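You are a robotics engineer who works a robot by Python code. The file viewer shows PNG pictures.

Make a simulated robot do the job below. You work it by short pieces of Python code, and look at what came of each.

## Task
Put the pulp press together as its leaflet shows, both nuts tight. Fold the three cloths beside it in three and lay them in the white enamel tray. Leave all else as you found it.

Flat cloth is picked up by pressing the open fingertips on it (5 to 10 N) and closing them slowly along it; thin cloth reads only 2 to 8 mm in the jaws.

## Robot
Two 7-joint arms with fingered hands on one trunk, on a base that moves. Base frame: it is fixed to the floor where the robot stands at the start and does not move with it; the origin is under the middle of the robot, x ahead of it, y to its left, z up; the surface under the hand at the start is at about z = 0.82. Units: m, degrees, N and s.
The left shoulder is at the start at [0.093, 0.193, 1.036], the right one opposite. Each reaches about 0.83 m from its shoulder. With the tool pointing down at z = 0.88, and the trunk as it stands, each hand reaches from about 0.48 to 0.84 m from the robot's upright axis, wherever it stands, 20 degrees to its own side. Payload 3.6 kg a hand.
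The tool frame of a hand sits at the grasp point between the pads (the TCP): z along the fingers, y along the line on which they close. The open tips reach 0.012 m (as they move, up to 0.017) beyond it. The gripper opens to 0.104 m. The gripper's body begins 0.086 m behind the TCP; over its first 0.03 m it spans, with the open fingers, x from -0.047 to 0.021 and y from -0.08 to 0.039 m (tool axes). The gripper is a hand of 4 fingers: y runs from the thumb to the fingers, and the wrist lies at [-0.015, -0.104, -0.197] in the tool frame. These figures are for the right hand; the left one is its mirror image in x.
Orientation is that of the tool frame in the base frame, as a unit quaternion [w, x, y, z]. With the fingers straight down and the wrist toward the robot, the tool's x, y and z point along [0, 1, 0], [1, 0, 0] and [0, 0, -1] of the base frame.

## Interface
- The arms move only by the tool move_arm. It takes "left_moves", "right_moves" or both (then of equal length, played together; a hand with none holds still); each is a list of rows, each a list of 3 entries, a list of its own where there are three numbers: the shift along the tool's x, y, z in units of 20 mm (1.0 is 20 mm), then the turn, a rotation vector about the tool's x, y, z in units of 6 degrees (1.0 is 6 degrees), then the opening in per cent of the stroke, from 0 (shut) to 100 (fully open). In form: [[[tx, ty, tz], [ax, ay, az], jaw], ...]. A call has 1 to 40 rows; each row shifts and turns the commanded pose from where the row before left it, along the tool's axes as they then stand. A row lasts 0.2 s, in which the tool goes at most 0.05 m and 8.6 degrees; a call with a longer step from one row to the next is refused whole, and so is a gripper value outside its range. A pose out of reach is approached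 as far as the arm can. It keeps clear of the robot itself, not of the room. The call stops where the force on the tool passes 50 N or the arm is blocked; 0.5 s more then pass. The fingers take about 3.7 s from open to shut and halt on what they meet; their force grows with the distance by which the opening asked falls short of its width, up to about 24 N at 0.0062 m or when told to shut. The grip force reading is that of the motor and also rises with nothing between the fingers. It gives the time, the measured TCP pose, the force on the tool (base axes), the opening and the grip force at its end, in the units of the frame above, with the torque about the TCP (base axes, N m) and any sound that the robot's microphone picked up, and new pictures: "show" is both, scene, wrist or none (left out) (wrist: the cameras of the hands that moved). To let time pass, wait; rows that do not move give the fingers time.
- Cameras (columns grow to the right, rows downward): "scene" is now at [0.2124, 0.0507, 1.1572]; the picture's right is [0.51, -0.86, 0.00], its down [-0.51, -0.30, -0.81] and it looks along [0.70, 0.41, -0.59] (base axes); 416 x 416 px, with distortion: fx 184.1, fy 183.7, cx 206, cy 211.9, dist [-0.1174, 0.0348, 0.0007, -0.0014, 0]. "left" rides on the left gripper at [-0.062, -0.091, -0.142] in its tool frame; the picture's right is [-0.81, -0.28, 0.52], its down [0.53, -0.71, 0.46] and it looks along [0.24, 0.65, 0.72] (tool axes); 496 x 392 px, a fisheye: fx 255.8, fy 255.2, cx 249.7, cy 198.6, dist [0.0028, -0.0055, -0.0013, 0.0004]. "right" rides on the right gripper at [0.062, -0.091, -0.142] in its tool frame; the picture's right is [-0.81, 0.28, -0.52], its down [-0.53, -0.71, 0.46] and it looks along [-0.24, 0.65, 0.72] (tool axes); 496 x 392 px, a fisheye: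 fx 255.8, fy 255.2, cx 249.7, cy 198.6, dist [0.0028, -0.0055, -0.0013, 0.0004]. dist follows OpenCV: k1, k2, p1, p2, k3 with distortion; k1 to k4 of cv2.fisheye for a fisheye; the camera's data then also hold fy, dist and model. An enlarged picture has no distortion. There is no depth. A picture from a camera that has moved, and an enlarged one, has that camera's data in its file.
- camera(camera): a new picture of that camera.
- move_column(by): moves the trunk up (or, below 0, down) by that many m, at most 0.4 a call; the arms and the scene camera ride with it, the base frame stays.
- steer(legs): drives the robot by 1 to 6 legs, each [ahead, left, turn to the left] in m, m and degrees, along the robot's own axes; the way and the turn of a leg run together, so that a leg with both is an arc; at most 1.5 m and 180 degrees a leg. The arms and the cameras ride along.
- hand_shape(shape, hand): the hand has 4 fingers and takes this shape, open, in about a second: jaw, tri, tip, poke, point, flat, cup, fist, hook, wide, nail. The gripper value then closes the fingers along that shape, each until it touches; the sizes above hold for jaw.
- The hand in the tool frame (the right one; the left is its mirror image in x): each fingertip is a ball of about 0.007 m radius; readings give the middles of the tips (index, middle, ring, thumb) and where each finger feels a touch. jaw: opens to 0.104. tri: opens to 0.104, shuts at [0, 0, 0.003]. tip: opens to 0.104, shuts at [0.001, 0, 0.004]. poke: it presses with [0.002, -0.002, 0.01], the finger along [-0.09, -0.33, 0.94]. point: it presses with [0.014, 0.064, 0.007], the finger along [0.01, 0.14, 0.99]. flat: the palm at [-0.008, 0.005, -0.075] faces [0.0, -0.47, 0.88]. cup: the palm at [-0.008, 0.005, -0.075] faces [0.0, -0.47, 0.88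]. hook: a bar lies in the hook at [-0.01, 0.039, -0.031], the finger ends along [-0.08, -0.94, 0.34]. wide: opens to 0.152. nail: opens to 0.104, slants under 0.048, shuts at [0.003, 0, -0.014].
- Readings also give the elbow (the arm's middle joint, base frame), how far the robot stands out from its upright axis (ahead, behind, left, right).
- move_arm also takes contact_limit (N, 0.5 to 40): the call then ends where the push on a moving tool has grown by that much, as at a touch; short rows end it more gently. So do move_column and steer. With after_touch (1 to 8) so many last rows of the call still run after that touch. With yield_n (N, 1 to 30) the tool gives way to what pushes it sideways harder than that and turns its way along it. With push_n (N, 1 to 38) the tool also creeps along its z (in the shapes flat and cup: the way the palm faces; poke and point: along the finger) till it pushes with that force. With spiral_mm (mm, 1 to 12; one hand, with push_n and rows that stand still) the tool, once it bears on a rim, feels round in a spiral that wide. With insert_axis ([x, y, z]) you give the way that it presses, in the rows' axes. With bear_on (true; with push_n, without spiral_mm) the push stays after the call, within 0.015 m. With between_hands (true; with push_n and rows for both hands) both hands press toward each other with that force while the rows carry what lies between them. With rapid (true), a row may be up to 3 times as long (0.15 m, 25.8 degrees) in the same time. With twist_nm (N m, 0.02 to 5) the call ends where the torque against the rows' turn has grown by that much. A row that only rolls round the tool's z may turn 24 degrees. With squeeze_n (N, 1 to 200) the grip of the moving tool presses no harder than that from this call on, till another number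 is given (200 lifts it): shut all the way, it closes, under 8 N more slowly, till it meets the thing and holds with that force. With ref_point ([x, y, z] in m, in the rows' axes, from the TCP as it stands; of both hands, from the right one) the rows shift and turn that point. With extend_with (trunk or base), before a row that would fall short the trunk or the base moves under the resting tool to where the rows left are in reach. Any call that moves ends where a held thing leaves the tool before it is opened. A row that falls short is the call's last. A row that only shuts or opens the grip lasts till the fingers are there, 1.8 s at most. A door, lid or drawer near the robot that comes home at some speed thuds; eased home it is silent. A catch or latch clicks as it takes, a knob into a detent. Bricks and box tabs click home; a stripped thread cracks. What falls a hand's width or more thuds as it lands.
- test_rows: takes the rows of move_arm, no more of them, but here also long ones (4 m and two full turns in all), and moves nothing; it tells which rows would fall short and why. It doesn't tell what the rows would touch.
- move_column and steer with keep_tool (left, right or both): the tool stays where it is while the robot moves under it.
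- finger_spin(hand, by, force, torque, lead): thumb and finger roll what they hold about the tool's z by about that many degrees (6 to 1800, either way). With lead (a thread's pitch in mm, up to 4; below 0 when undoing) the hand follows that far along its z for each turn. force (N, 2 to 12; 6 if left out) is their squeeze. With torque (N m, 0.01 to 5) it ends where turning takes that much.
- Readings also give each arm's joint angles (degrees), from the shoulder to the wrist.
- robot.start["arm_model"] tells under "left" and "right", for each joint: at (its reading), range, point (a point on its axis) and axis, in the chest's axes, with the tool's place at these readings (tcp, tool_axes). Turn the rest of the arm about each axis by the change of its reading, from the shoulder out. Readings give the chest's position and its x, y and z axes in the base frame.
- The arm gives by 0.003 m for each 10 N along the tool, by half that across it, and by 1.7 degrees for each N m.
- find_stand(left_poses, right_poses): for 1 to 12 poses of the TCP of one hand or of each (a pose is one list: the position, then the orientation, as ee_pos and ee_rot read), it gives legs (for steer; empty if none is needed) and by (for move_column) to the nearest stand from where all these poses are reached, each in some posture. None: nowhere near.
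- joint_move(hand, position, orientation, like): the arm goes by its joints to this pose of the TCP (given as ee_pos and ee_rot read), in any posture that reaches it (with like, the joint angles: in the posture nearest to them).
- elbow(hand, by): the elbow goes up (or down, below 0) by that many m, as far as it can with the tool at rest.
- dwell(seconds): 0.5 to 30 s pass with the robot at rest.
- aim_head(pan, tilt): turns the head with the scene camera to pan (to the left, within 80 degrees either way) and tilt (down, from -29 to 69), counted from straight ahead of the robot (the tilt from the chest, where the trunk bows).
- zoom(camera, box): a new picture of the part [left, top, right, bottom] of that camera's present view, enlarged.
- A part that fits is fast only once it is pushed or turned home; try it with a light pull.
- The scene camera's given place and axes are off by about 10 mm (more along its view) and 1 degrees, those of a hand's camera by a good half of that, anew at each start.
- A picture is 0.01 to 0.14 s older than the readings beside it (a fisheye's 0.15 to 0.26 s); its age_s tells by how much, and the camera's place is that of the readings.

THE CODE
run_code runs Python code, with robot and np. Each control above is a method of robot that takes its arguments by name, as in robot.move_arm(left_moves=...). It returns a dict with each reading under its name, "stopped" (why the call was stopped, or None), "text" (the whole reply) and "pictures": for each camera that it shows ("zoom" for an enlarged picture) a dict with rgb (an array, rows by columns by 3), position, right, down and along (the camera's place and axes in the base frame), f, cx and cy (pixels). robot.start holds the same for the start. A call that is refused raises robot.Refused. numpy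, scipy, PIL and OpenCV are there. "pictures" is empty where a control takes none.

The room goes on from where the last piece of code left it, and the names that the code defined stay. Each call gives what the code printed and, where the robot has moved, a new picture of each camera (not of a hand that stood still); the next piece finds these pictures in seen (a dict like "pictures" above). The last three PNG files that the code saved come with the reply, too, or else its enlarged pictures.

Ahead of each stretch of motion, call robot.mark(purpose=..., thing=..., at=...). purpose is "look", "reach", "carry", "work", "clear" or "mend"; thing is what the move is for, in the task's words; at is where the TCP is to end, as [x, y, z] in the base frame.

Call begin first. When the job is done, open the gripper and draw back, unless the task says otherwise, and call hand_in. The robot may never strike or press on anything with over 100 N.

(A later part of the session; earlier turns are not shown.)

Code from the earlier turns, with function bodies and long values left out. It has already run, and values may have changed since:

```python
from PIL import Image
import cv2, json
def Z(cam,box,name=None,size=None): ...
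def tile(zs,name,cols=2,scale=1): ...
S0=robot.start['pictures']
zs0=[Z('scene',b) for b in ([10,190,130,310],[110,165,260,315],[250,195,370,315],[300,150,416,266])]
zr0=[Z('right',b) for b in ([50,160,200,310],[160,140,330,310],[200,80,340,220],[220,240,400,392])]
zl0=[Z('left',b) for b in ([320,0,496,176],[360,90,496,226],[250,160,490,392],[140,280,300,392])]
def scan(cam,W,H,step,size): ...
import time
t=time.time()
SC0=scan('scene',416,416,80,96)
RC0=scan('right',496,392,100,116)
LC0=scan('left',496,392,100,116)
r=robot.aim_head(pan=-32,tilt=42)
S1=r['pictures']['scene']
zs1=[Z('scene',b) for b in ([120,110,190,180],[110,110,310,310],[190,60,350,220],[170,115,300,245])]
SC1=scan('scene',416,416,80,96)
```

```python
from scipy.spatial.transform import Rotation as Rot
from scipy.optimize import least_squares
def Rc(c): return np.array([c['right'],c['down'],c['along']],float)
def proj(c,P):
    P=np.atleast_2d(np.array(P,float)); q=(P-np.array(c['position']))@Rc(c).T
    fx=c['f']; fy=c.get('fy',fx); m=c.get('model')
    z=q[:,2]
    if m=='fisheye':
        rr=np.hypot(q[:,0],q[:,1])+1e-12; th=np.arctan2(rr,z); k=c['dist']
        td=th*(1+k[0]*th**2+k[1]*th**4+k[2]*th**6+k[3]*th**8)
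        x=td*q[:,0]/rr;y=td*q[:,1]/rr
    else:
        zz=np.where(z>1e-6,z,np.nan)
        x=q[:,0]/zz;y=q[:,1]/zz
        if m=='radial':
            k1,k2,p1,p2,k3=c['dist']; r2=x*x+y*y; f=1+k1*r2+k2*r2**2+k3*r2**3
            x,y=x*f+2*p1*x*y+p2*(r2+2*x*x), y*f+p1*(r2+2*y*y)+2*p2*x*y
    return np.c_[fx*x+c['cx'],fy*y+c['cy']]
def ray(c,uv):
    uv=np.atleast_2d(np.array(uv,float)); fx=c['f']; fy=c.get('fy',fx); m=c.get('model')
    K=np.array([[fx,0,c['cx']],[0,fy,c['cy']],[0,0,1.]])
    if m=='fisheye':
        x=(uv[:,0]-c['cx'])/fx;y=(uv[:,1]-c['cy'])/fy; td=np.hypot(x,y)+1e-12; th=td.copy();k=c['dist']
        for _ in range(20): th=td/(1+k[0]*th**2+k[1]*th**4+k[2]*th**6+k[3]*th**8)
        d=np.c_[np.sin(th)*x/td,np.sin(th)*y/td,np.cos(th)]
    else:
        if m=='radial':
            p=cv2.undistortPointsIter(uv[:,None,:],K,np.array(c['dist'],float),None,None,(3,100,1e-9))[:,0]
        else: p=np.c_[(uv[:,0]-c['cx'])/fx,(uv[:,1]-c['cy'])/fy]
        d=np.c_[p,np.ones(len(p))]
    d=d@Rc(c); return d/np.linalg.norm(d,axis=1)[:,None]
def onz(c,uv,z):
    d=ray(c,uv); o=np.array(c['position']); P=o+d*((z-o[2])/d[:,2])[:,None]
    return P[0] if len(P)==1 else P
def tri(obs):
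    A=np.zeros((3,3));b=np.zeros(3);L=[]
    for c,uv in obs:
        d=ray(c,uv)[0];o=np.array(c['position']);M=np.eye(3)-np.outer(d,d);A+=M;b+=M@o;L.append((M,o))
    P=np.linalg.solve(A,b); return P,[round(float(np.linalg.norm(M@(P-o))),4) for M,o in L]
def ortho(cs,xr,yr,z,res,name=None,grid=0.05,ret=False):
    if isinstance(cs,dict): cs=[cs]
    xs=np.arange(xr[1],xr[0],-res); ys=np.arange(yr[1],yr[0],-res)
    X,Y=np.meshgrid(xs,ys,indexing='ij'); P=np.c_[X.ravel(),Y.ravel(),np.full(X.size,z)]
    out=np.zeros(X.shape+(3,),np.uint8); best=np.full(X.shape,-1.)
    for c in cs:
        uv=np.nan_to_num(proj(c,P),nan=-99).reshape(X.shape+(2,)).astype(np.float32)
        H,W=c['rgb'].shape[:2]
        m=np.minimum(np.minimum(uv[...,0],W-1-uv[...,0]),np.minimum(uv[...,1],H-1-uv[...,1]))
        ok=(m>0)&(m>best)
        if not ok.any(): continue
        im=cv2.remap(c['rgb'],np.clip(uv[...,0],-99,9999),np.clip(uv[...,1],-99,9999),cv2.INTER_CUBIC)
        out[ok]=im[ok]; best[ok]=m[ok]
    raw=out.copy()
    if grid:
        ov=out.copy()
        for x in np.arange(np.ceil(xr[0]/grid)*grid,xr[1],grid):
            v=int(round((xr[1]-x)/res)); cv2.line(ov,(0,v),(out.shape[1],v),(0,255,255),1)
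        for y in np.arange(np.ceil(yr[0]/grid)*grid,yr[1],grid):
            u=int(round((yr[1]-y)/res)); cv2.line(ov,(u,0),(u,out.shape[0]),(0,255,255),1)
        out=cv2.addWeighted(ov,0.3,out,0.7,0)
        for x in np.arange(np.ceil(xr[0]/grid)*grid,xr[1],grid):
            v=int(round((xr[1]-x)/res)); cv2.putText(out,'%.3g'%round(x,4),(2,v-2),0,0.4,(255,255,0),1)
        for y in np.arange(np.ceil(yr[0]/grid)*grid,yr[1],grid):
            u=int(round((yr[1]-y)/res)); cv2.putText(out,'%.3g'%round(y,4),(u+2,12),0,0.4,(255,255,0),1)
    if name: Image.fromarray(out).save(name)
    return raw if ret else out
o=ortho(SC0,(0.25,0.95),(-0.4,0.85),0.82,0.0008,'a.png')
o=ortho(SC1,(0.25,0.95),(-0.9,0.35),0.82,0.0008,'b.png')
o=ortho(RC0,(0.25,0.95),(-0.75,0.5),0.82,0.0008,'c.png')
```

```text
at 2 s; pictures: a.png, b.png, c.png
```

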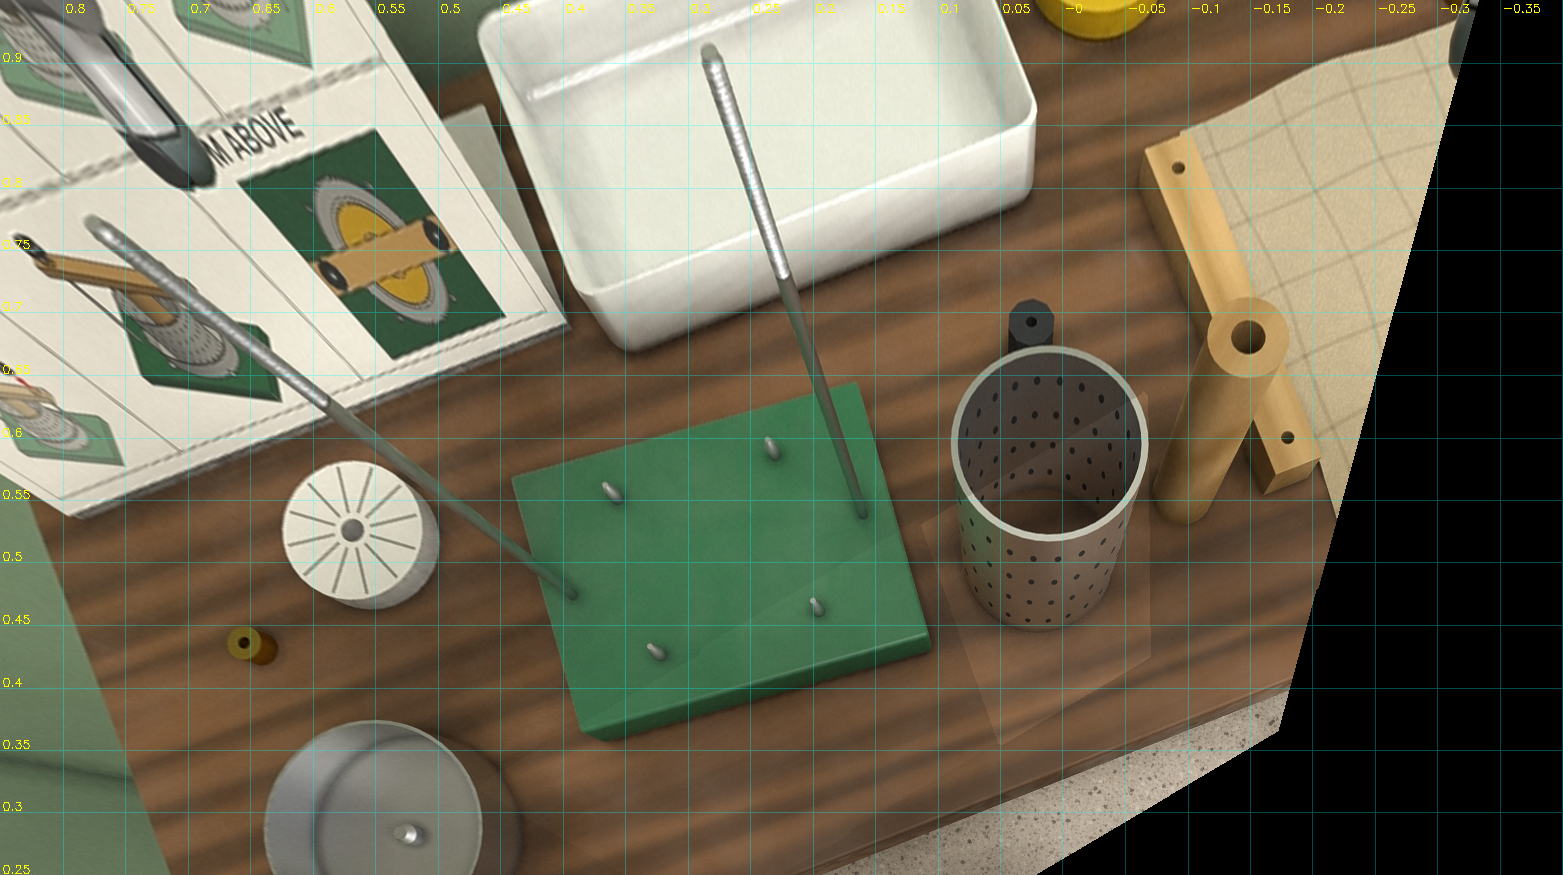

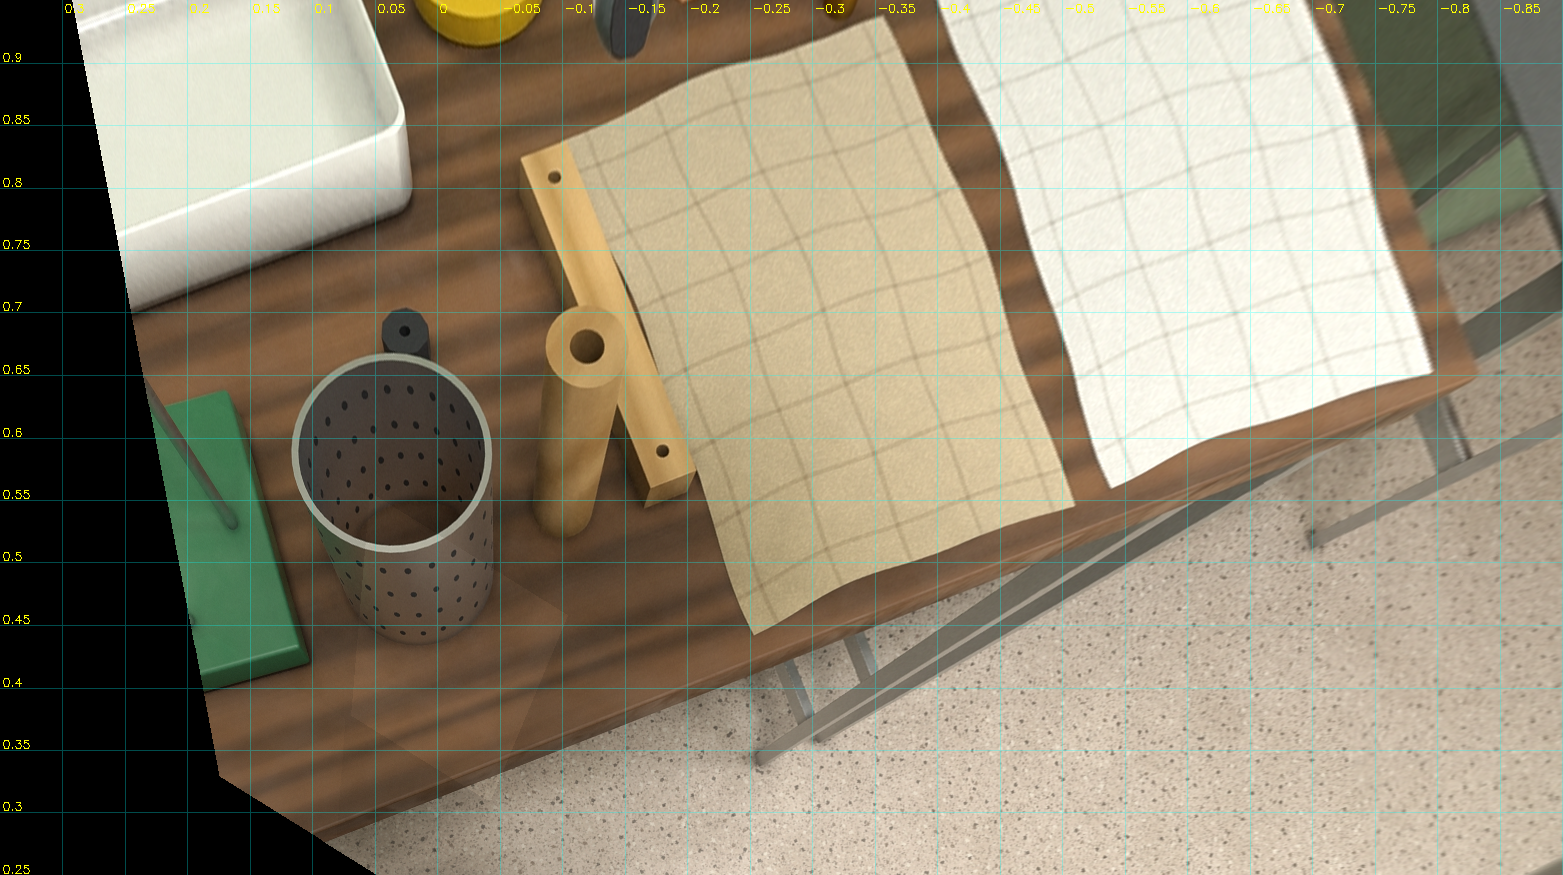

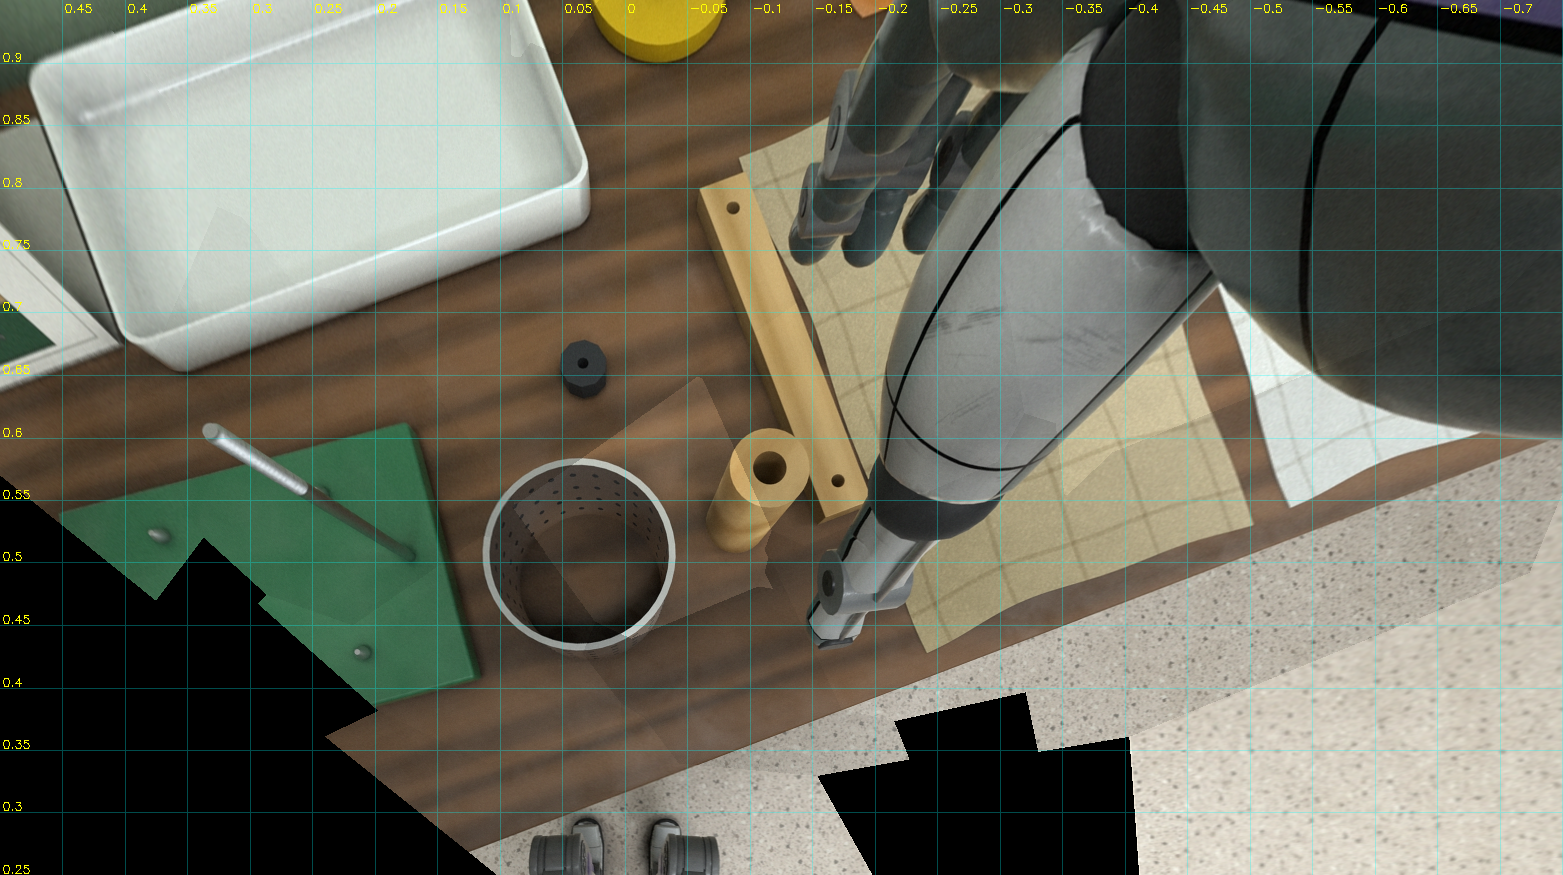

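```python
TH=np.radians(21.3)
RT=np.array([[np.cos(TH),-np.sin(TH),0],[np.sin(TH),np.cos(TH),0],[0,0,1.]])  # table->base
def B(p): return np.array(p,float)@RT.T
def T(p): return np.array(p,float)@RT
def ortho(cs,xr,yr,z,res,name=None,grid=0.05,ret=False,alpha=0.3):
    if isinstance(cs,dict): cs=[cs]
    xs=np.arange(xr[1],xr[0],-res); ys=np.arange(yr[1],yr[0],-res)
    X,Y=np.meshgrid(xs,ys,indexing='ij'); P=B(np.c_[X.ravel(),Y.ravel(),np.full(X.size,z)])
    out=np.zeros(X.shape+(3,),np.uint8); best=np.full(X.shape,-1.)
    sub=B(np.c_[X[::8,::8].ravel(),Y[::8,::8].ravel(),np.full(X[::8,::8].size,z)])
    for c in cs:
        c=cor(c)
        H,W=c['rgb'].shape[:2]
        s=np.nan_to_num(proj(c,sub),nan=-999)
        if not ((s[:,0]>-30)&(s[:,0]<W+30)&(s[:,1]>-30)&(s[:,1]<H+30)).any(): continue
        uv=np.nan_to_num(proj(c,P),nan=-99).reshape(X.shape+(2,)).astype(np.float32)
        m=np.minimum(np.minimum(uv[...,0],W-1-uv[...,0]),np.minimum(uv[...,1],H-1-uv[...,1]))
        ok=(m>0)&(m>best)&(c['rgb'].max(2)>0)[np.clip(uv[...,1],0,H-1).astype(int),np.clip(uv[...,0],0,W-1).astype(int)]
        if not ok.any(): continue
        im=cv2.remap(c['rgb'],np.clip(uv[...,0],-99,9999),np.clip(uv[...,1],-99,9999),cv2.INTER_CUBIC)
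        out[ok]=im[ok]; best[ok]=m[ok]
    raw=out.copy()
    if grid:
        ov=out.copy()
        gx=np.arange(np.ceil(xr[0]/grid)*grid,xr[1],grid); gy=np.arange(np.ceil(yr[0]/grid)*grid,yr[1],grid)
        for x in gx:
            v=int(round((xr[1]-x)/res)); cv2.line(ov,(0,v),(out.shape[1],v),(0,255,255),1)
        for y in gy:
            u=int(round((yr[1]-y)/res)); cv2.line(ov,(u,0),(u,out.shape[0]),(0,255,255),1)
        out=cv2.addWeighted(ov,alpha,out,1-alpha,0)
        for x in gx:
            v=int(round((xr[1]-x)/res)); cv2.putText(out,'%g'%round(x,4),(2,v-2),0,0.4,(255,0,0),1)
        for y in gy:
            u=int(round((yr[1]-y)/res)); cv2.putText(out,'%g'%round(y,4),(u+2,12),0,0.4,(255,0,0),1)
    if name: Image.fromarray(out).save(name)
    return raw if ret else out
CAL={'scene':np.zeros(6),'left':np.zeros(6),'right':np.zeros(6)}
def cor(c,cal=None):
    if c.get('cor') or 'cam' not in c: return c
    p=(cal or CAL)[c['cam']]; R=Rc(c); u,s,vt=np.linalg.svd(R); R=u@vt
    d=dict(c); d['position']=np.array(c['position'])+p[:3]@R
    R2=Rot.from_rotvec(p[3:6]).as_matrix()@R
    d['right'],d['down'],d['along']=R2; d['cor']=True
    return d
for L,n in ((SC0,'scene'),(SC1,'scene'),(RC0,'right'),(LC0,'left')):
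    for c in L: c['cam']=n
for k in S0: S0[k]['cam']=k
S1['cam']='scene'
o=ortho(SC0,(0.25,1.1),(-0.7,0.65),0.82,0.00085,'a.png')
o=ortho(SC1,(0.25,1.1),(-1.15,0.2),0.82,0.00085,'b.png')
o=ortho(LC0,(0.25,1.1),(-0.75,0.6),0.82,0.00085,'c.png')
```

```text
at 2 s; pictures: a.png, b.png, c.png
```

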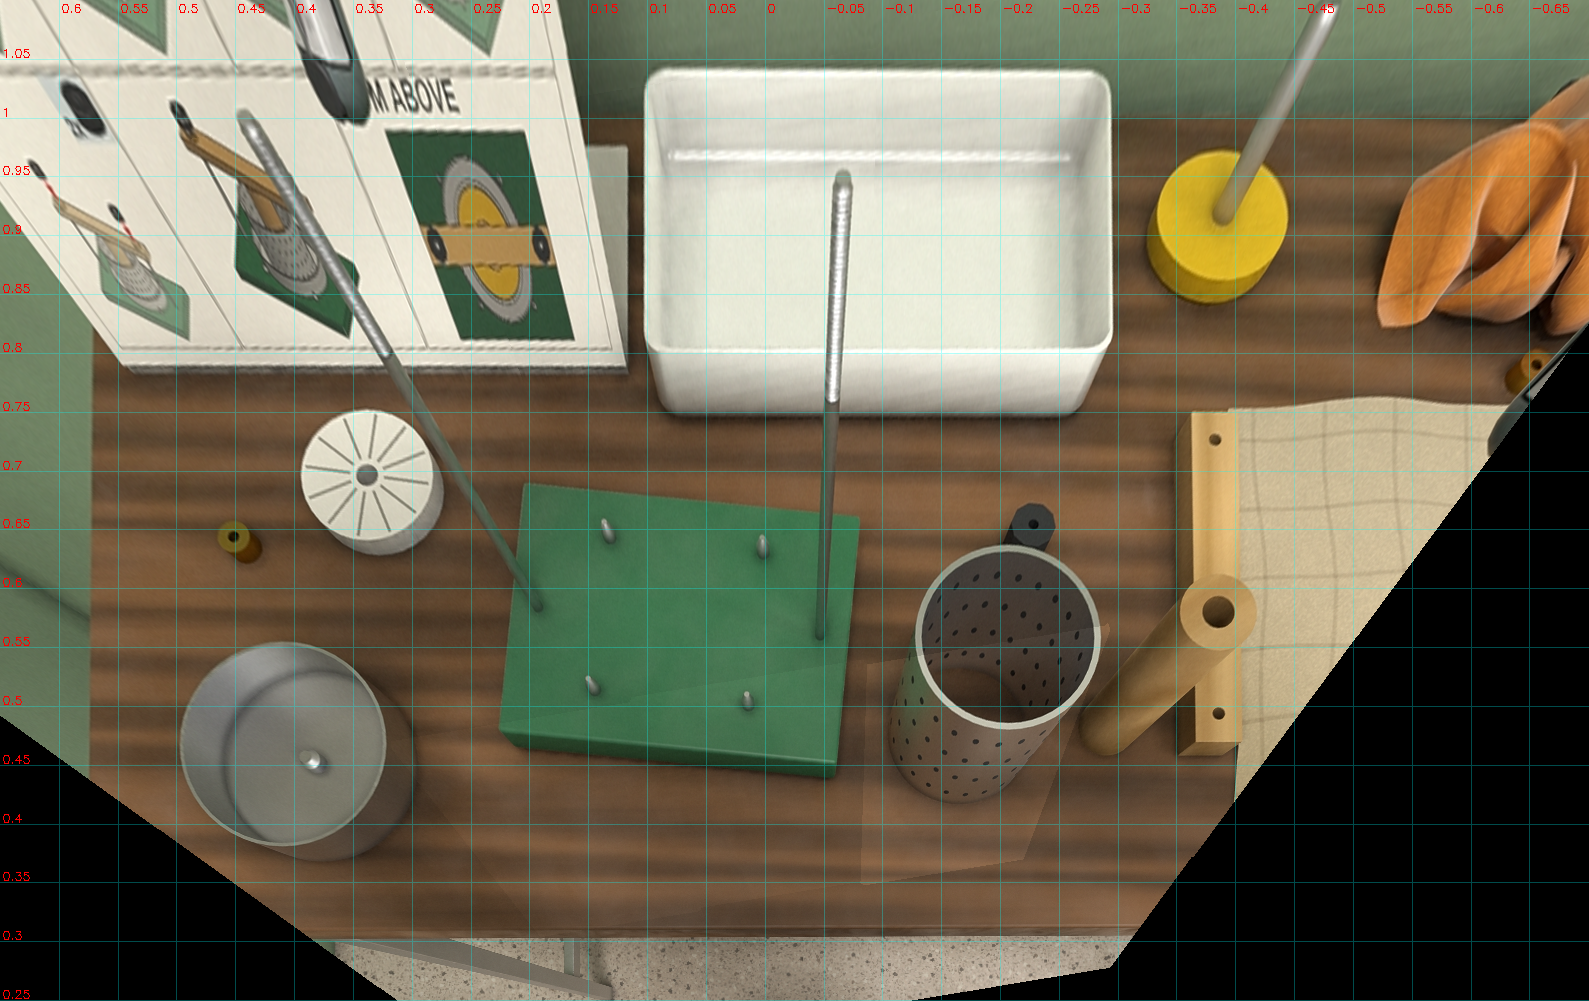

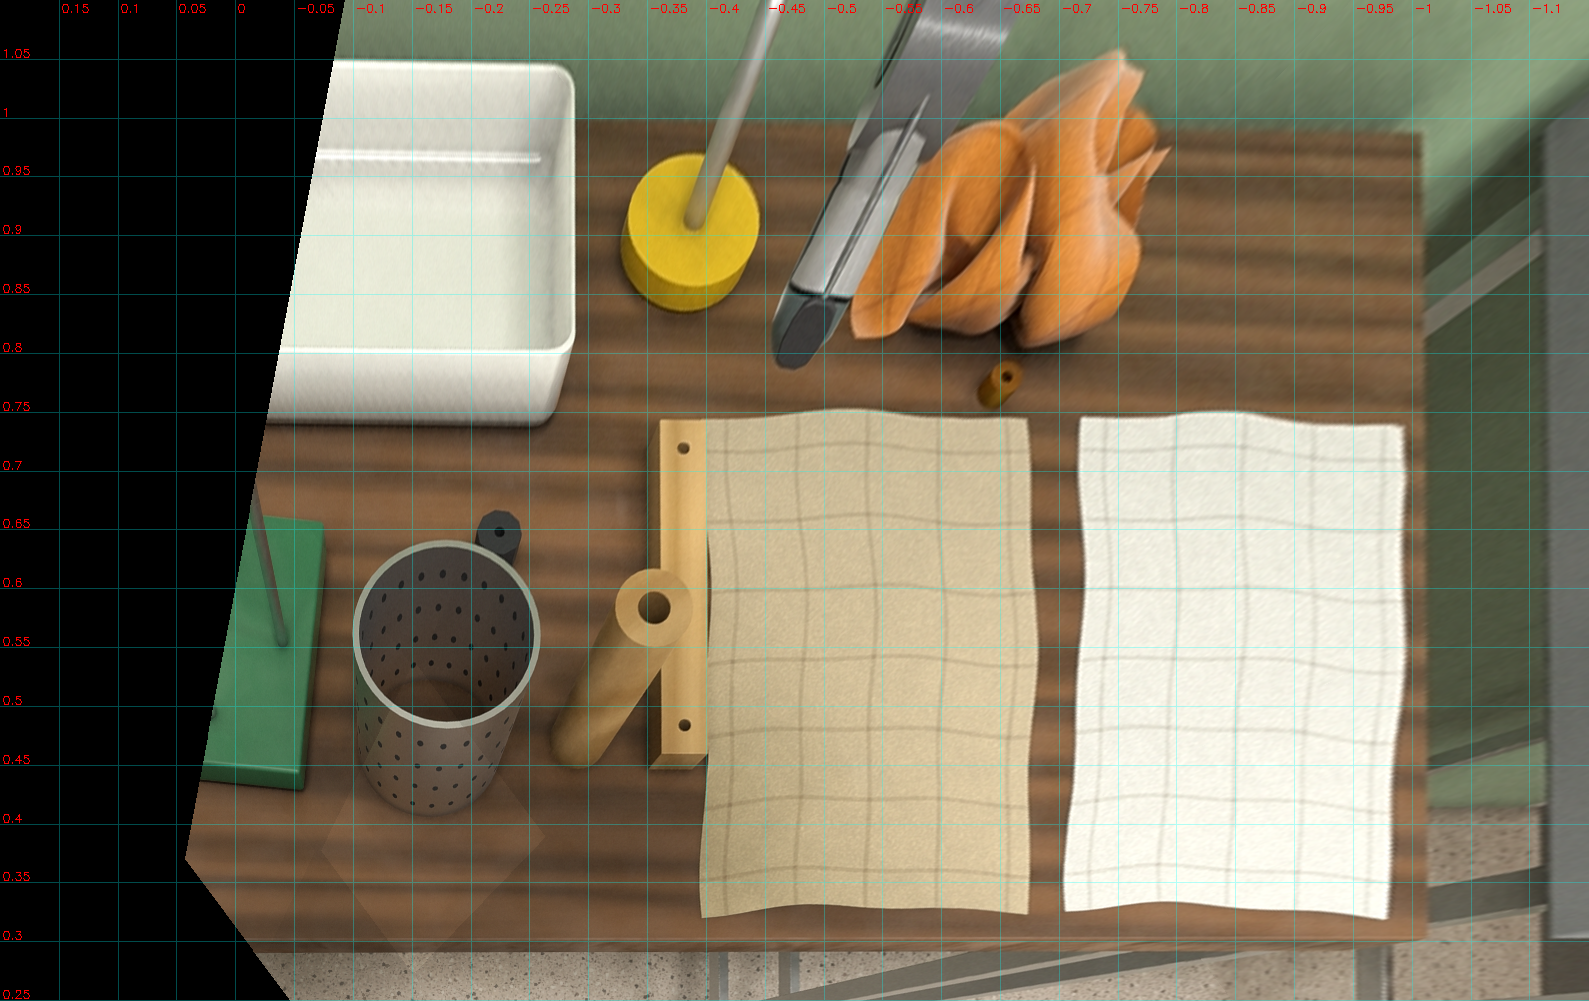

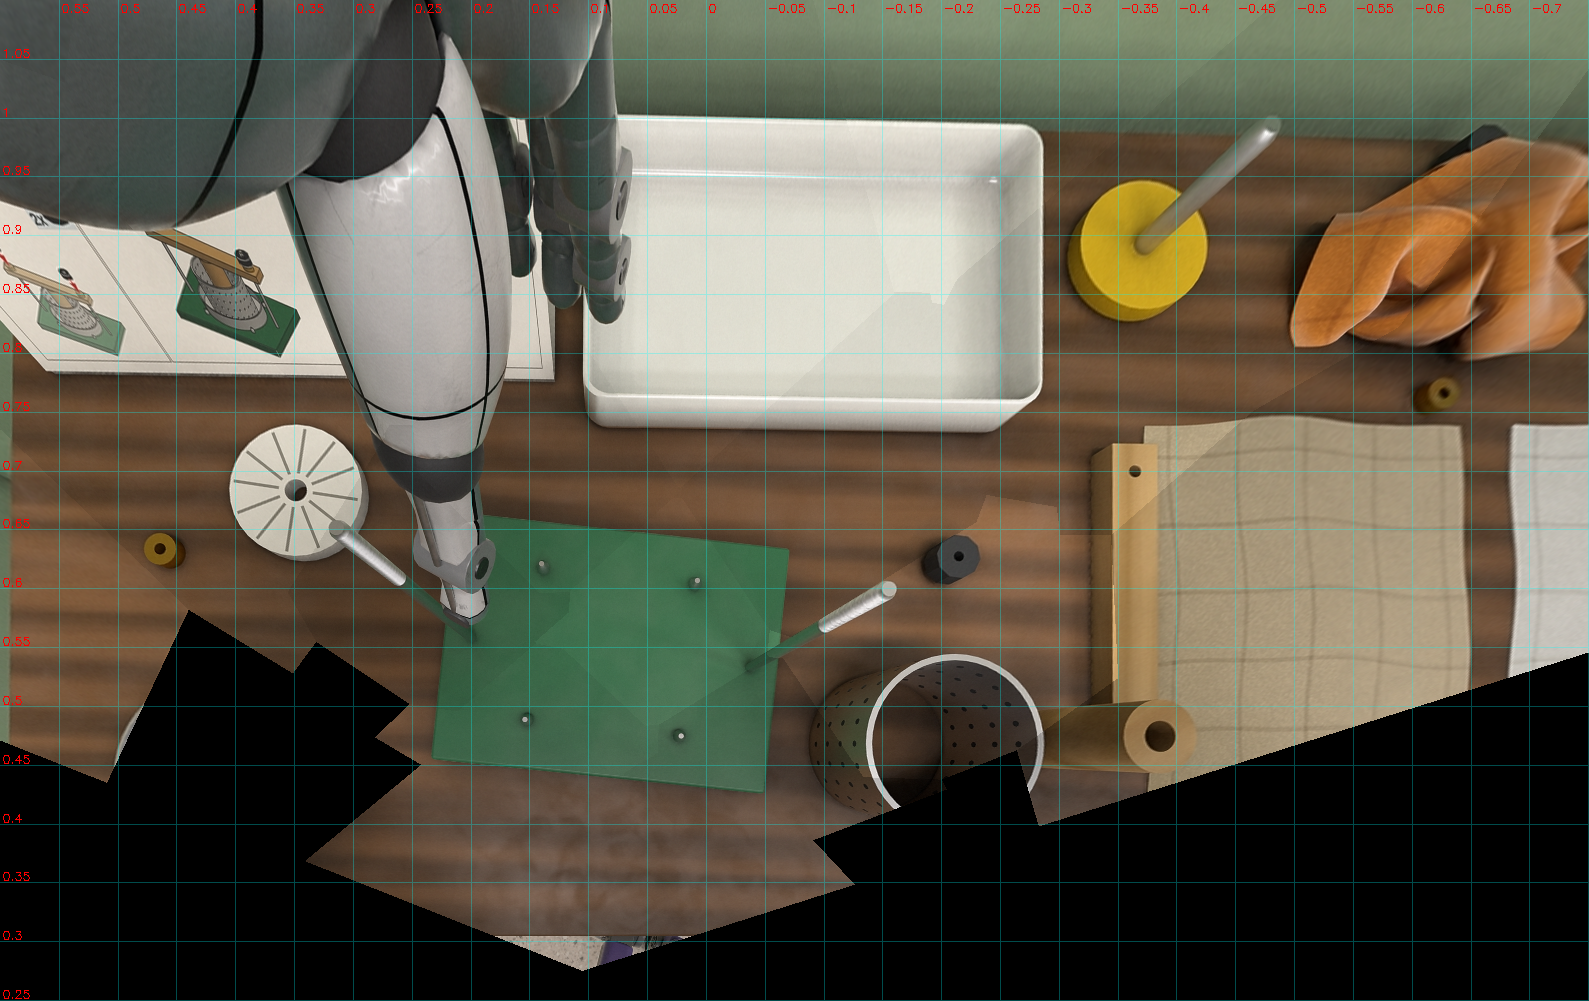

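```python
OBS=[]   # (name, camname, pos, R, dir in camera frame, sigma)
def pose_of(c):
    R=Rc(c); u,s,vt=np.linalg.svd(R); return np.array(c['position'],float),u@vt
def add(name,view,Pt,sig=0.002,tag=None):
    # Pt: point (table frame) on the ray as seen with the present calibration
    c=view[0] if isinstance(view,list) else view
    cc=cor(c); o,R=pose_of(cc); d=R@(B(Pt)-o); d/=np.linalg.norm(d)
    o0,R0=pose_of(c); OBS.append((name,c['cam'],o0,R0,d,sig,tag))
def addpx(view,xr1,yr1,res,z,dct,base=False,sig=0.002):
    for n,(u,v) in dct.items():
        P=np.array([xr1-v*res,yr1-u*res,z]); add(n,view,T(P) if base else P,sig)
addpx(SC0,1.1,0.65,0.00085,0.82,dict(wL=(233.5,537),disc=(367,475),rodL=(243,116),rodR=(843,180),nut1=(1033.5,524),barF=(1215,439.5),barN=(1218.5,713.5),spacer=(1218,612),basket=(1008,636),wR=(1536,365),yellow=(1222,216),bFL=(524,484),bFR=(860,517),bNL=(499,731),bNR=(836,763),pan=(283,744)))
addpx(SC1,1.1,0.2,0.00085,0.82,dict(nut1=(499.5,532),barF=(683.5,448),barN=(684.5,725),spacer=(654,607.5),basket=(446.5,634),wR=(1007,377),yellow=(693,220),bFR=(324,522),bNR=(301,771),cNL=(702,917),cNR=(1028,913),cFR=(1028,419),wNL=(1064,910),wFL=(1080,417)))
addpx(LC0,1.1,0.6,0.00085,0.82,dict(wL=(160,549),disc=(295.5,490),rodL=(338,528),rodR=(888,589),nut1=(958.5,556),barF=(1135,471),spacer=(1160,736),basket=(955,742),wR=(1444,393),yellow=(1144,245),bFR=(789,549),bNL=(432,757),bNR=(762,792),cFR=(1461,427),wFL=(1512,425)))
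addpx(RC0,0.95,0.5,0.0008,0.82,dict(nut1=(583,363),barF=(733,207.5),barN=(838,481),spacer=(770,467.5),basket=(579,554),rodR=(211,430),bFR=(409,422),bNR=(478,675),bFL=(59,515),cNL=(927,653),cNR=(1253,524),wNL=(1290,507)),base=True)
PTS={}
ZP={n:(0.821,0.004) for n in ('cNL','cNR','cFR','wNL','wFL')}
SAME=[('bFL','bFR'),('bFR','bNR'),('bNR','bNL'),('barF','barN'),('rodL','rodR'),('wL','wR'),('cNL','cNR'),('cNR','cFR'),('wNL','wFL'),('cNL','wNL')]
FIX={}
def ba(verbose=True):
    global PTS
    names=sorted({o[0] for o in OBS}); cams=['scene','left','right']
    x0=np.concatenate([CAL[c] for c in cams]+[PTS.get(n,np.array([0.6,0,0.84])) for n in names])
    idx={n:i for i,n in enumerate(names)}
    for n in names:
        if n not in PTS:
            o=[o for o in OBS if o[0]==n][0]; d=o[4]@o[3]; x0[18+3*idx[n]:21+3*idx[n]]=T(o[2]+d*(0.84-o[2][2])/d[2])
    ci=np.array([cams.index(o[1]) for o in OBS]); pi=np.array([idx[o[0]] for o in OBS])
    O=np.array([o[2] for o in OBS]);R=np.array([o[3] for o in OBS]);D=np.array([o[4] for o in OBS]);S=np.array([o[5] for o in OBS])
    def rr(x):
        cal=x[:18].reshape(3,6); P=x[18:].reshape(-1,3)
        q=np.einsum('nij,nj->ni',R,B(P)[pi]-O)-cal[ci,:3]
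        q=np.einsum('nij,nj->ni',Rot.from_rotvec(cal[:,3:]).as_matrix()[ci],q)
        return q/np.linalg.norm(q,axis=1)[:,None]-D,np.linalg.norm(q,axis=1)
    def f(x):
        cal=x[:18].reshape(3,6); P=x[18:].reshape(-1,3)
        res=[(rr(x)[0]/S[:,None]).ravel()]
        res.append((cal/np.array([[.007,.007,.01,.012,.012,.012],[.004,.004,.005,.007,.007,.007],[.004,.004,.005,.007,.007,.007]])).ravel())
        res.append([(P[idx[n],2]-z)/s for n,(z,s) in ZP.items() if n in idx])
        res.append([(P[idx[a],2]-P[idx[b],2])/0.0005 for a,b in SAME if a in idx and b in idx])
        res.append((P[:,2]-0.85)/0.2)
        for n,(p,s) in FIX.items():
            if n in idx: res.append((P[idx[n]]-p)/s)
        return np.concatenate(res)
    s=least_squares(f,x0,loss='soft_l1',f_scale=2.0)
    for i,c in enumerate(cams): CAL[c]=s.x[6*i:6*i+6].copy()
    PTS.update({n:s.x[18+3*i:21+3*i].copy() for n,i in idx.items()})
    e,dist=rr(s.x); e=np.linalg.norm(e,axis=1)*dist*1000
    sd=np.sqrt(np.diag(np.linalg.pinv(s.jac.T@s.jac)))
    if verbose:
        for i,c in enumerate(cams): print(c,np.round(CAL[c][:3]*1000,1),np.round(np.degrees(CAL[c][3:]),2),'sd',np.round(sd[6*i:6*i+3]*1000,1))
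        for n,i in idx.items():
            if verbose is True or n in verbose: print(n,np.round(PTS[n],4),'sd',np.round(sd[18+3*i:21+3*i]*1000,1),'res',[(OBS[k][1][0],round(e[k],1)) for k in range(len(OBS)) if OBS[k][0]==n])
np.set_printoptions(suppress=True,linewidth=200,legacy='1.25')
ba()
```

```text
scene [-9.9  7.4 -3.1] [-0.3  -0.35 -0.08] sd [1.3 2.5 1.4]
left [ 3.6 -3.9 -0.9] [-0.32 -0.22  0.44] sd [3.1 2.3 1.9]
right [ 2.2 -2.5  9.6] [-0.39 -0.1   0.21] sd [2.4 2.5 1.6]
bFL [0.653  0.1959 0.8395] sd [4.8 3.4 2.6] res [('s', 0.6), ('r', 0.7)]
bFR [ 0.6252 -0.072   0.8394] sd [4.2 2.3 2.6] res [('s', 0.3), ('s', 1.1), ('l', 0.3), ('r', 0.5)]
bNL [0.4563 0.2155 0.8392] sd [2.9 2.8 2.6] res [('s', 0.3), ('l', 0.2)]
bNR [ 0.4291 -0.0518  0.8393] sd [2.5 1.5 2.6] res [('s', 0.2), ('s', 0.7), ('l', 1.7), ('r', 1.2)]
barF [ 0.6923 -0.3597  0.8361] sd [5.2 4.  2.5] res [('s', 0.2), ('s', 0.2), ('l', 0.1), ('r', 0.0)]
barN [ 0.4694 -0.3593  0.8361] sd [3.3 3.2 2.5] res [('s', 0.4), ('s', 0.1), ('r', 0.1)]
basket [ 0.4677 -0.1563  0.8998] sd [2.8 1.9 2.3] res [('s', 0.4), ('s', 0.5), ('l', 0.7), ('r', 0.5)]
cFR [ 0.7427 -0.6651  0.8213] sd [6.2 6.5 1.8] res [('s', 0.1), ('l', 0.2)]
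cNL [ 0.3214 -0.3847  0.8213] sd [2.4 3.  1.7] res [('s', 0.3), ('r', 0.3)]
cNR [ 0.3241 -0.6622  0.8213] sd [3.4 5.5 1.8] res [('s', 0.1), ('r', 0.1)]
disc [0.6762 0.3319 0.8288] sd [5.7 5.1 4.3] res [('s', 0.3), ('l', 0.1)]
nut1 [ 0.6201 -0.2104  0.839 ] sd [4.3 2.7 2.6] res [('s', 0.1), ('s', 0.2), ('l', 0.1), ('r', 0.1)]
pan [0.4382 0.3726 0.85  ] sd [152. 260. 200.] res [('s', 0.0)]
rodL [0.5523 0.1825 1.0075] sd [3.5 2.9 2.3] res [('s', 0.4), ('l', 0.1)]
rodR [ 0.529  -0.0393  1.0076] sd [3.1 2.  2.3] res [('s', 0.5), ('l', 0.1), ('r', 0.4)]
spacer [ 0.4719 -0.2815  0.9097] sd [3.  2.6 2.3] res [('s', 0.1), ('s', 0.2), ('l', 0.4), ('r', 0.1)]
wFL [ 0.7447 -0.7098  0.8213] sd [6.4 7.  1.8] res [('s', 0.1), ('l', 0.1)]
wL [0.6275 0.4438 0.8273] sd [4.8 5.2 3. ] res [('s', 0.4), ('l', 0.2)]
wNL [ 0.3264 -0.6938  0.8213] sd [3.6 5.8 1.8] res [('s', 0.4), ('r', 0.4)]
wR [ 0.7669 -0.6372  0.8273] sd [6.7 6.8 2.9] res [('s', 0.3), ('s', 0.2), ('l', 0.2)]
yellow [ 0.8828 -0.3714  0.8326] sd [7.6 5.2 3.1] res [('s', 0.5), ('s', 0.3), ('l', 0.1)]
at 2 s; pictures: none, as the robot has not moved
```

```python
from scipy.ndimage import map_coordinates, gaussian_filter, gaussian_filter1d
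def sample(cs,Pt):
    if isinstance(cs,dict): cs=[cs]
    sh=Pt.shape[:-1]; P=B(Pt.reshape(-1,3)); out=np.full((len(P),3),np.nan); best=np.zeros(len(P))
    for c in cs:
        c=cor(c); uv=np.nan_to_num(proj(c,P),nan=-99); H,W=c['rgb'].shape[:2]
        m=np.minimum(np.minimum(uv[:,0],W-1-uv[:,0]),np.minimum(uv[:,1],H-1-uv[:,1]))
        ok=m>best
        if ok.any():
            v=np.stack([map_coordinates(c['rgb'][...,k].astype(float),[uv[ok,1],uv[ok,0]],order=1) for k in range(3)],1)
            good=v.max(1)>0; ii=np.where(ok)[0][good]
            out[ii]=v[good]; best[ii]=m[ii]
    return out.reshape(sh+(3,))
def circ(cs,c0,r0,dr=0.004,sign=0,ang=(0,360),fixr=False,step=0.0001,sm=3,it=2):
    # circle on the level plane through c0 (table frame); sign +1: brighter outside
    c=np.array(c0,float); r=r0
    for k in range(it):
        a=np.radians(np.linspace(ang[0],ang[1],120,endpoint=False)); rs=np.arange(max(r-dr,0.0003),r+dr,step)
        Pt=np.stack([c[0]+np.cos(a)[:,None]*rs,c[1]+np.sin(a)[:,None]*rs,np.full((len(a),len(rs)),c[2])],-1)
        v=sample(cs,Pt); ok=~np.isnan(v).any((1,2)); v=np.nan_to_num(v)
        g=gaussian_filter1d(v,sm,axis=1,order=1,mode='nearest')
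        s=np.linalg.norm(g,axis=2) if sign==0 else sign*g.sum(2)
        j=s.argmax(1); E=Pt[np.arange(len(a)),j,:2][ok]
        f=lambda p:(np.hypot(E[:,0]-p[0],E[:,1]-p[1])-(r0 if fixr else p[2]))
        p=least_squares(f,[c[0],c[1],r],loss='cauchy',f_scale=0.0003).x
        c[:2]=p[:2]; r=r0 if fixr else p[2]; e=f(p); dr=max(dr*0.5,0.001)
    return c,round(r,5),round(float((abs(e)<0.0004).mean()),2),int(ok.sum())
def patch(cs,c,half,px=400,circles=(),grid=None):
    res=2*half/px
    im=ortho(cs,(c[0]-half,c[0]+half),(c[1]-half,c[1]+half),c[2],res,grid=grid,ret=grid is None)[:px,:px].copy()
    cv2.drawMarker(im,(px//2,px//2),(255,0,0),0,14,1)
    for r_ in circles: cv2.circle(im,(px//2*16,px//2*16),int(round(r_/res*16)),(0,255,255),1,cv2.LINE_AA,4)
    return im
V0={'s0':SC0,'s1':SC1,'l0':LC0,'r0':RC0}
for n,rs,vs in (('basket',(0.0595,0.056),'s0 s1 r0'),('spacer',(0.024,0.0105),'s0 s1 l0 r0'),('disc',(0.0545,0.009),'s0 l0'),('yellow',(0.052,),'s0 s1 l0 r0'),('wL',(0.0132,0.005),'s0 l0'),('nut1',(0.0175,0.004),'s0 s1 l0 r0'),('barF',(0.005,),'s0 s1 l0 r0'),('barN',(0.005,),'s0 s1 r0')):
    for r_ in rs:
        for v in vs.split():
            c=circ(V0[v],PTS[n],r_,dr=0.002)
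            print(n,v,np.round(c[0],4),c[1:])
ims=[patch(SC0,[0.44,0.375,0.845],0.11),patch(LC0,PTS['disc'],0.07),patch(RC0,PTS['yellow'],0.07),patch(RC0,PTS['nut1'],0.03),patch(LC0,PTS['rodL'],0.015),patch(LC0,PTS['wL'],0.02)]
tile(ims,'a.png',3)
```

```text
basket s0 [ 0.4675 -0.1565  0.8998] (0.05961, 1.0, 120)
basket s1 [ 0.4671 -0.1561  0.8998] (0.0598, 1.0, 120)
basket r0 [ 0.4677 -0.1557  0.8998] (0.05974, 0.99, 120)
basket s0 [ 0.4675 -0.1565  0.8998] (0.0554, 1.0, 120)
basket s1 [ 0.467  -0.1561  0.8998] (0.05559, 1.0, 120)
basket r0 [ 0.4677 -0.1558  0.8998] (0.05552, 1.0, 120)
spacer s0 [ 0.4723 -0.2815  0.9097] (0.02381, 0.95, 120)
spacer s1 [ 0.4717 -0.2813  0.9097] (0.02387, 0.97, 120)
spacer l0 [ 0.4722 -0.2818  0.9097] (0.02384, 0.92, 120)
spacer r0 [ 0.4721 -0.281   0.9097] (0.0239, 0.97, 120)
spacer s0 [ 0.4724 -0.2816  0.9097] (0.00994, 1.0, 120)
spacer s1 [ 0.4717 -0.2813  0.9097] (0.00993, 0.99, 120)
spacer l0 [ 0.4722 -0.2819  0.9097] (0.00999, 1.0, 120)
spacer r0 [ 0.4721 -0.281   0.9097] (0.01, 1.0, 120)
disc s0 [0.6764 0.3318 0.8288] (0.05397, 0.98, 120)
disc l0 [0.6764 0.3322 0.8288] (0.05404, 0.97, 120)
disc s0 [0.6764 0.3318 0.8288] (0.00898, 1.0, 120)
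disc l0 [0.6763 0.3322 0.8288] (0.00907, 1.0, 120)
yellow s0 [ 0.8826 -0.3712  0.8326] (0.05344, 0.95, 120)
yellow s1 [ 0.8834 -0.3717  0.8326] (0.05355, 0.94, 120)
yellow l0 [ 0.8835 -0.3712  0.8326] (0.05339, 0.88, 120)
yellow r0 [ 0.8835 -0.3723  0.8326] (0.05345, 0.96, 120)
wL s0 [0.6278 0.4434 0.8273] (0.01303, 0.97, 120)
wL l0 [0.6281 0.4444 0.8273] (0.01302, 1.0, 120)
wL s0 [0.6277 0.4434 0.8273] (0.00455, 0.99, 120)
wL l0 [0.6281 0.4444 0.8273] (0.00464, 1.0, 120)
nut1 s0 [ 0.6199 -0.2101  0.839 ] (0.01727, 0.83, 120)
nut1 s1 [ 0.62  -0.21   0.839] (0.01745, 0.72, 120)
nut1 l0 [ 0.6203 -0.2104  0.839 ] (0.01726, 0.87, 120)
nut1 r0 [ 0.6204 -0.2101  0.839 ] (0.01732, 0.88, 120)
nut1 s0 [ 0.6201 -0.2102  0.839 ] (0.004, 1.0, 120)
nut1 s1 [ 0.6202 -0.2099  0.839 ] (0.00405, 1.0, 120)
nut1 l0 [ 0.6203 -0.2104  0.839 ] (0.00406, 1.0, 120)
nut1 r0 [ 0.6205 -0.21    0.839 ] (0.00407, 1.0, 120)
barF s0 [ 0.6924 -0.3592  0.8361] (0.00484, 0.94, 120)
barF s1 [ 0.6922 -0.3594  0.8361] (0.0048, 1.0, 120)
barF l0 [ 0.6925 -0.3592  0.8361] (0.0049, 0.98, 120)
barF r0 [ 0.6925 -0.3595  0.8361] (0.00491, 1.0, 120)
barN s0 [ 0.4703 -0.3596  0.8361] (0.00492, 1.0, 120)
barN s1 [ 0.4695 -0.3591  0.8361] (0.00488, 1.0, 120)
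barN r0 [ 0.47   -0.3591  0.8361] (0.00494, 1.0, 120)
at 2 s; pictures: a.png
```

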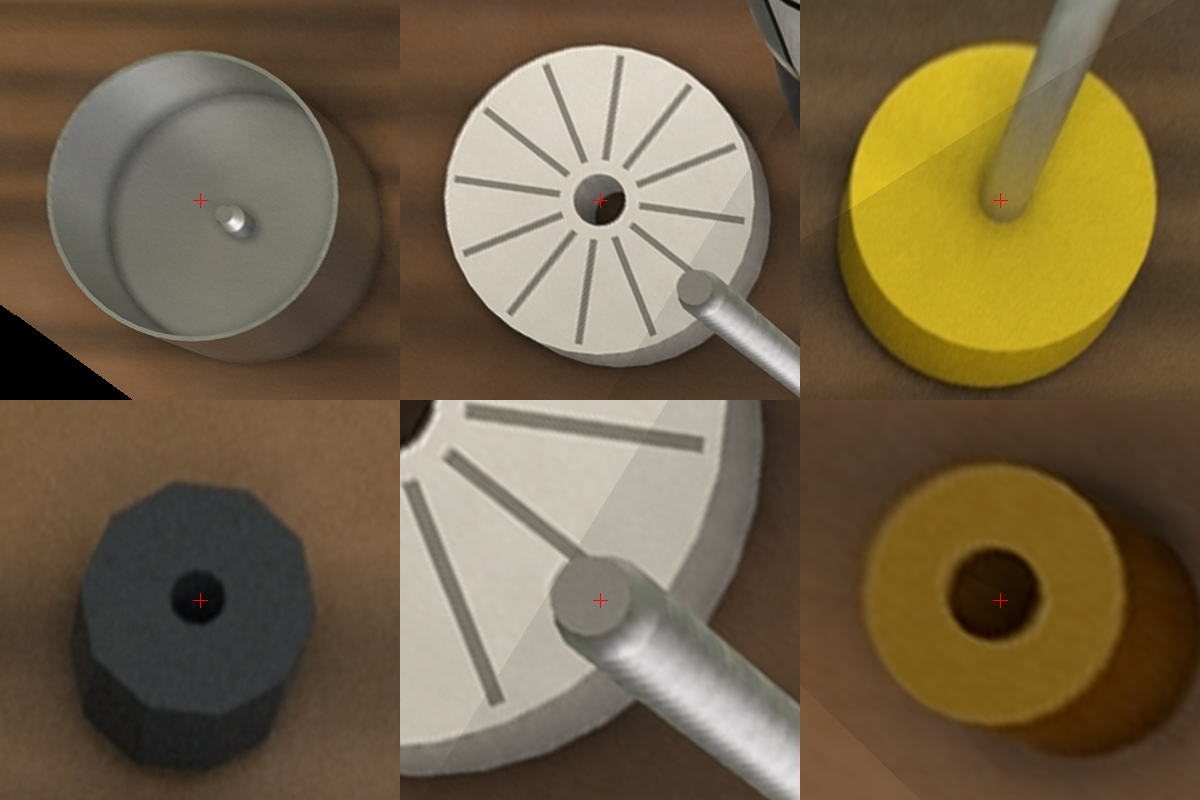

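```python
for c in zl0: c['cam']='left'
for c in zs0+zs1: c['cam']='scene'
for c in zr0: c['cam']='right'
# replace hand-picked by fitted centres
def drop(name,view):
    c=view[0] if isinstance(view,list) else view
    OBS[:]=[o for o in OBS if not(o[0]==name and o[1]==c['cam'] and np.allclose(o[2],c['position']))]
RAD=dict(basket=0.0555,spacer=0.01,disc=0.009,yellow=0.0535,wL=0.013,wR=0.013,nut1=0.004,barF=0.0049,barN=0.0049,rodL=0.0025,rodR=0.0025)
new=[]
for n,vs in (('basket','s0 s1 r0'),('spacer','s0 s1 l0 r0'),('disc','s0 l0'),('yellow','s0 s1 l0 r0'),('wL','s0 l0'),('nut1','s0 s1 l0 r0'),('barF','s0 s1 l0 r0'),('barN','s0 s1 r0')):
    for v in vs.split():
        c=circ(V0[v],PTS[n],RAD[n],dr=0.0015); new.append((n,v,c[0]))
for n,v,c in new: drop(n,V0[v]); add(n,V0[v],c,0.0006)
ba(False)
print(CAL)
o=[ortho(v,(0.42,0.67),(-0.08,0.23),0.8393,0.0004,grid=None) for v in (SC0,LC0,RC0)]
o.append(ortho([zl0[2]],(0.33,0.58),(0.2,0.51),0.845,0.0004,grid=0.05))
tile(o,'a.png',2)
print(circ(SC0,[0.442,0.379,0.845],0.0797,dr=0.0015,it=3),circ(SC0,[0.442,0.379,0.845],0.077,dr=0.0015,it=3))
```

```text
{'scene': array([-0.01097573,  0.00773487, -0.00290418, -0.00634599, -0.00782384, -0.00159801]), 'left': array([ 0.00321286, -0.00322559, -0.00036471, -0.00760926, -0.00389604,  0.00777324]), 'right': array([ 0.00246848, -0.00235719,  0.00969881, -0.00753831, -0.00155285,  0.00378433])}
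(array([0.44302781, 0.37941336, 0.845     ]), 0.07992, 0.97, 120) (array([0.44309184, 0.37947084, 0.845     ]), 0.07732, 0.9, 120)
at 2 s; pictures: a.png
```

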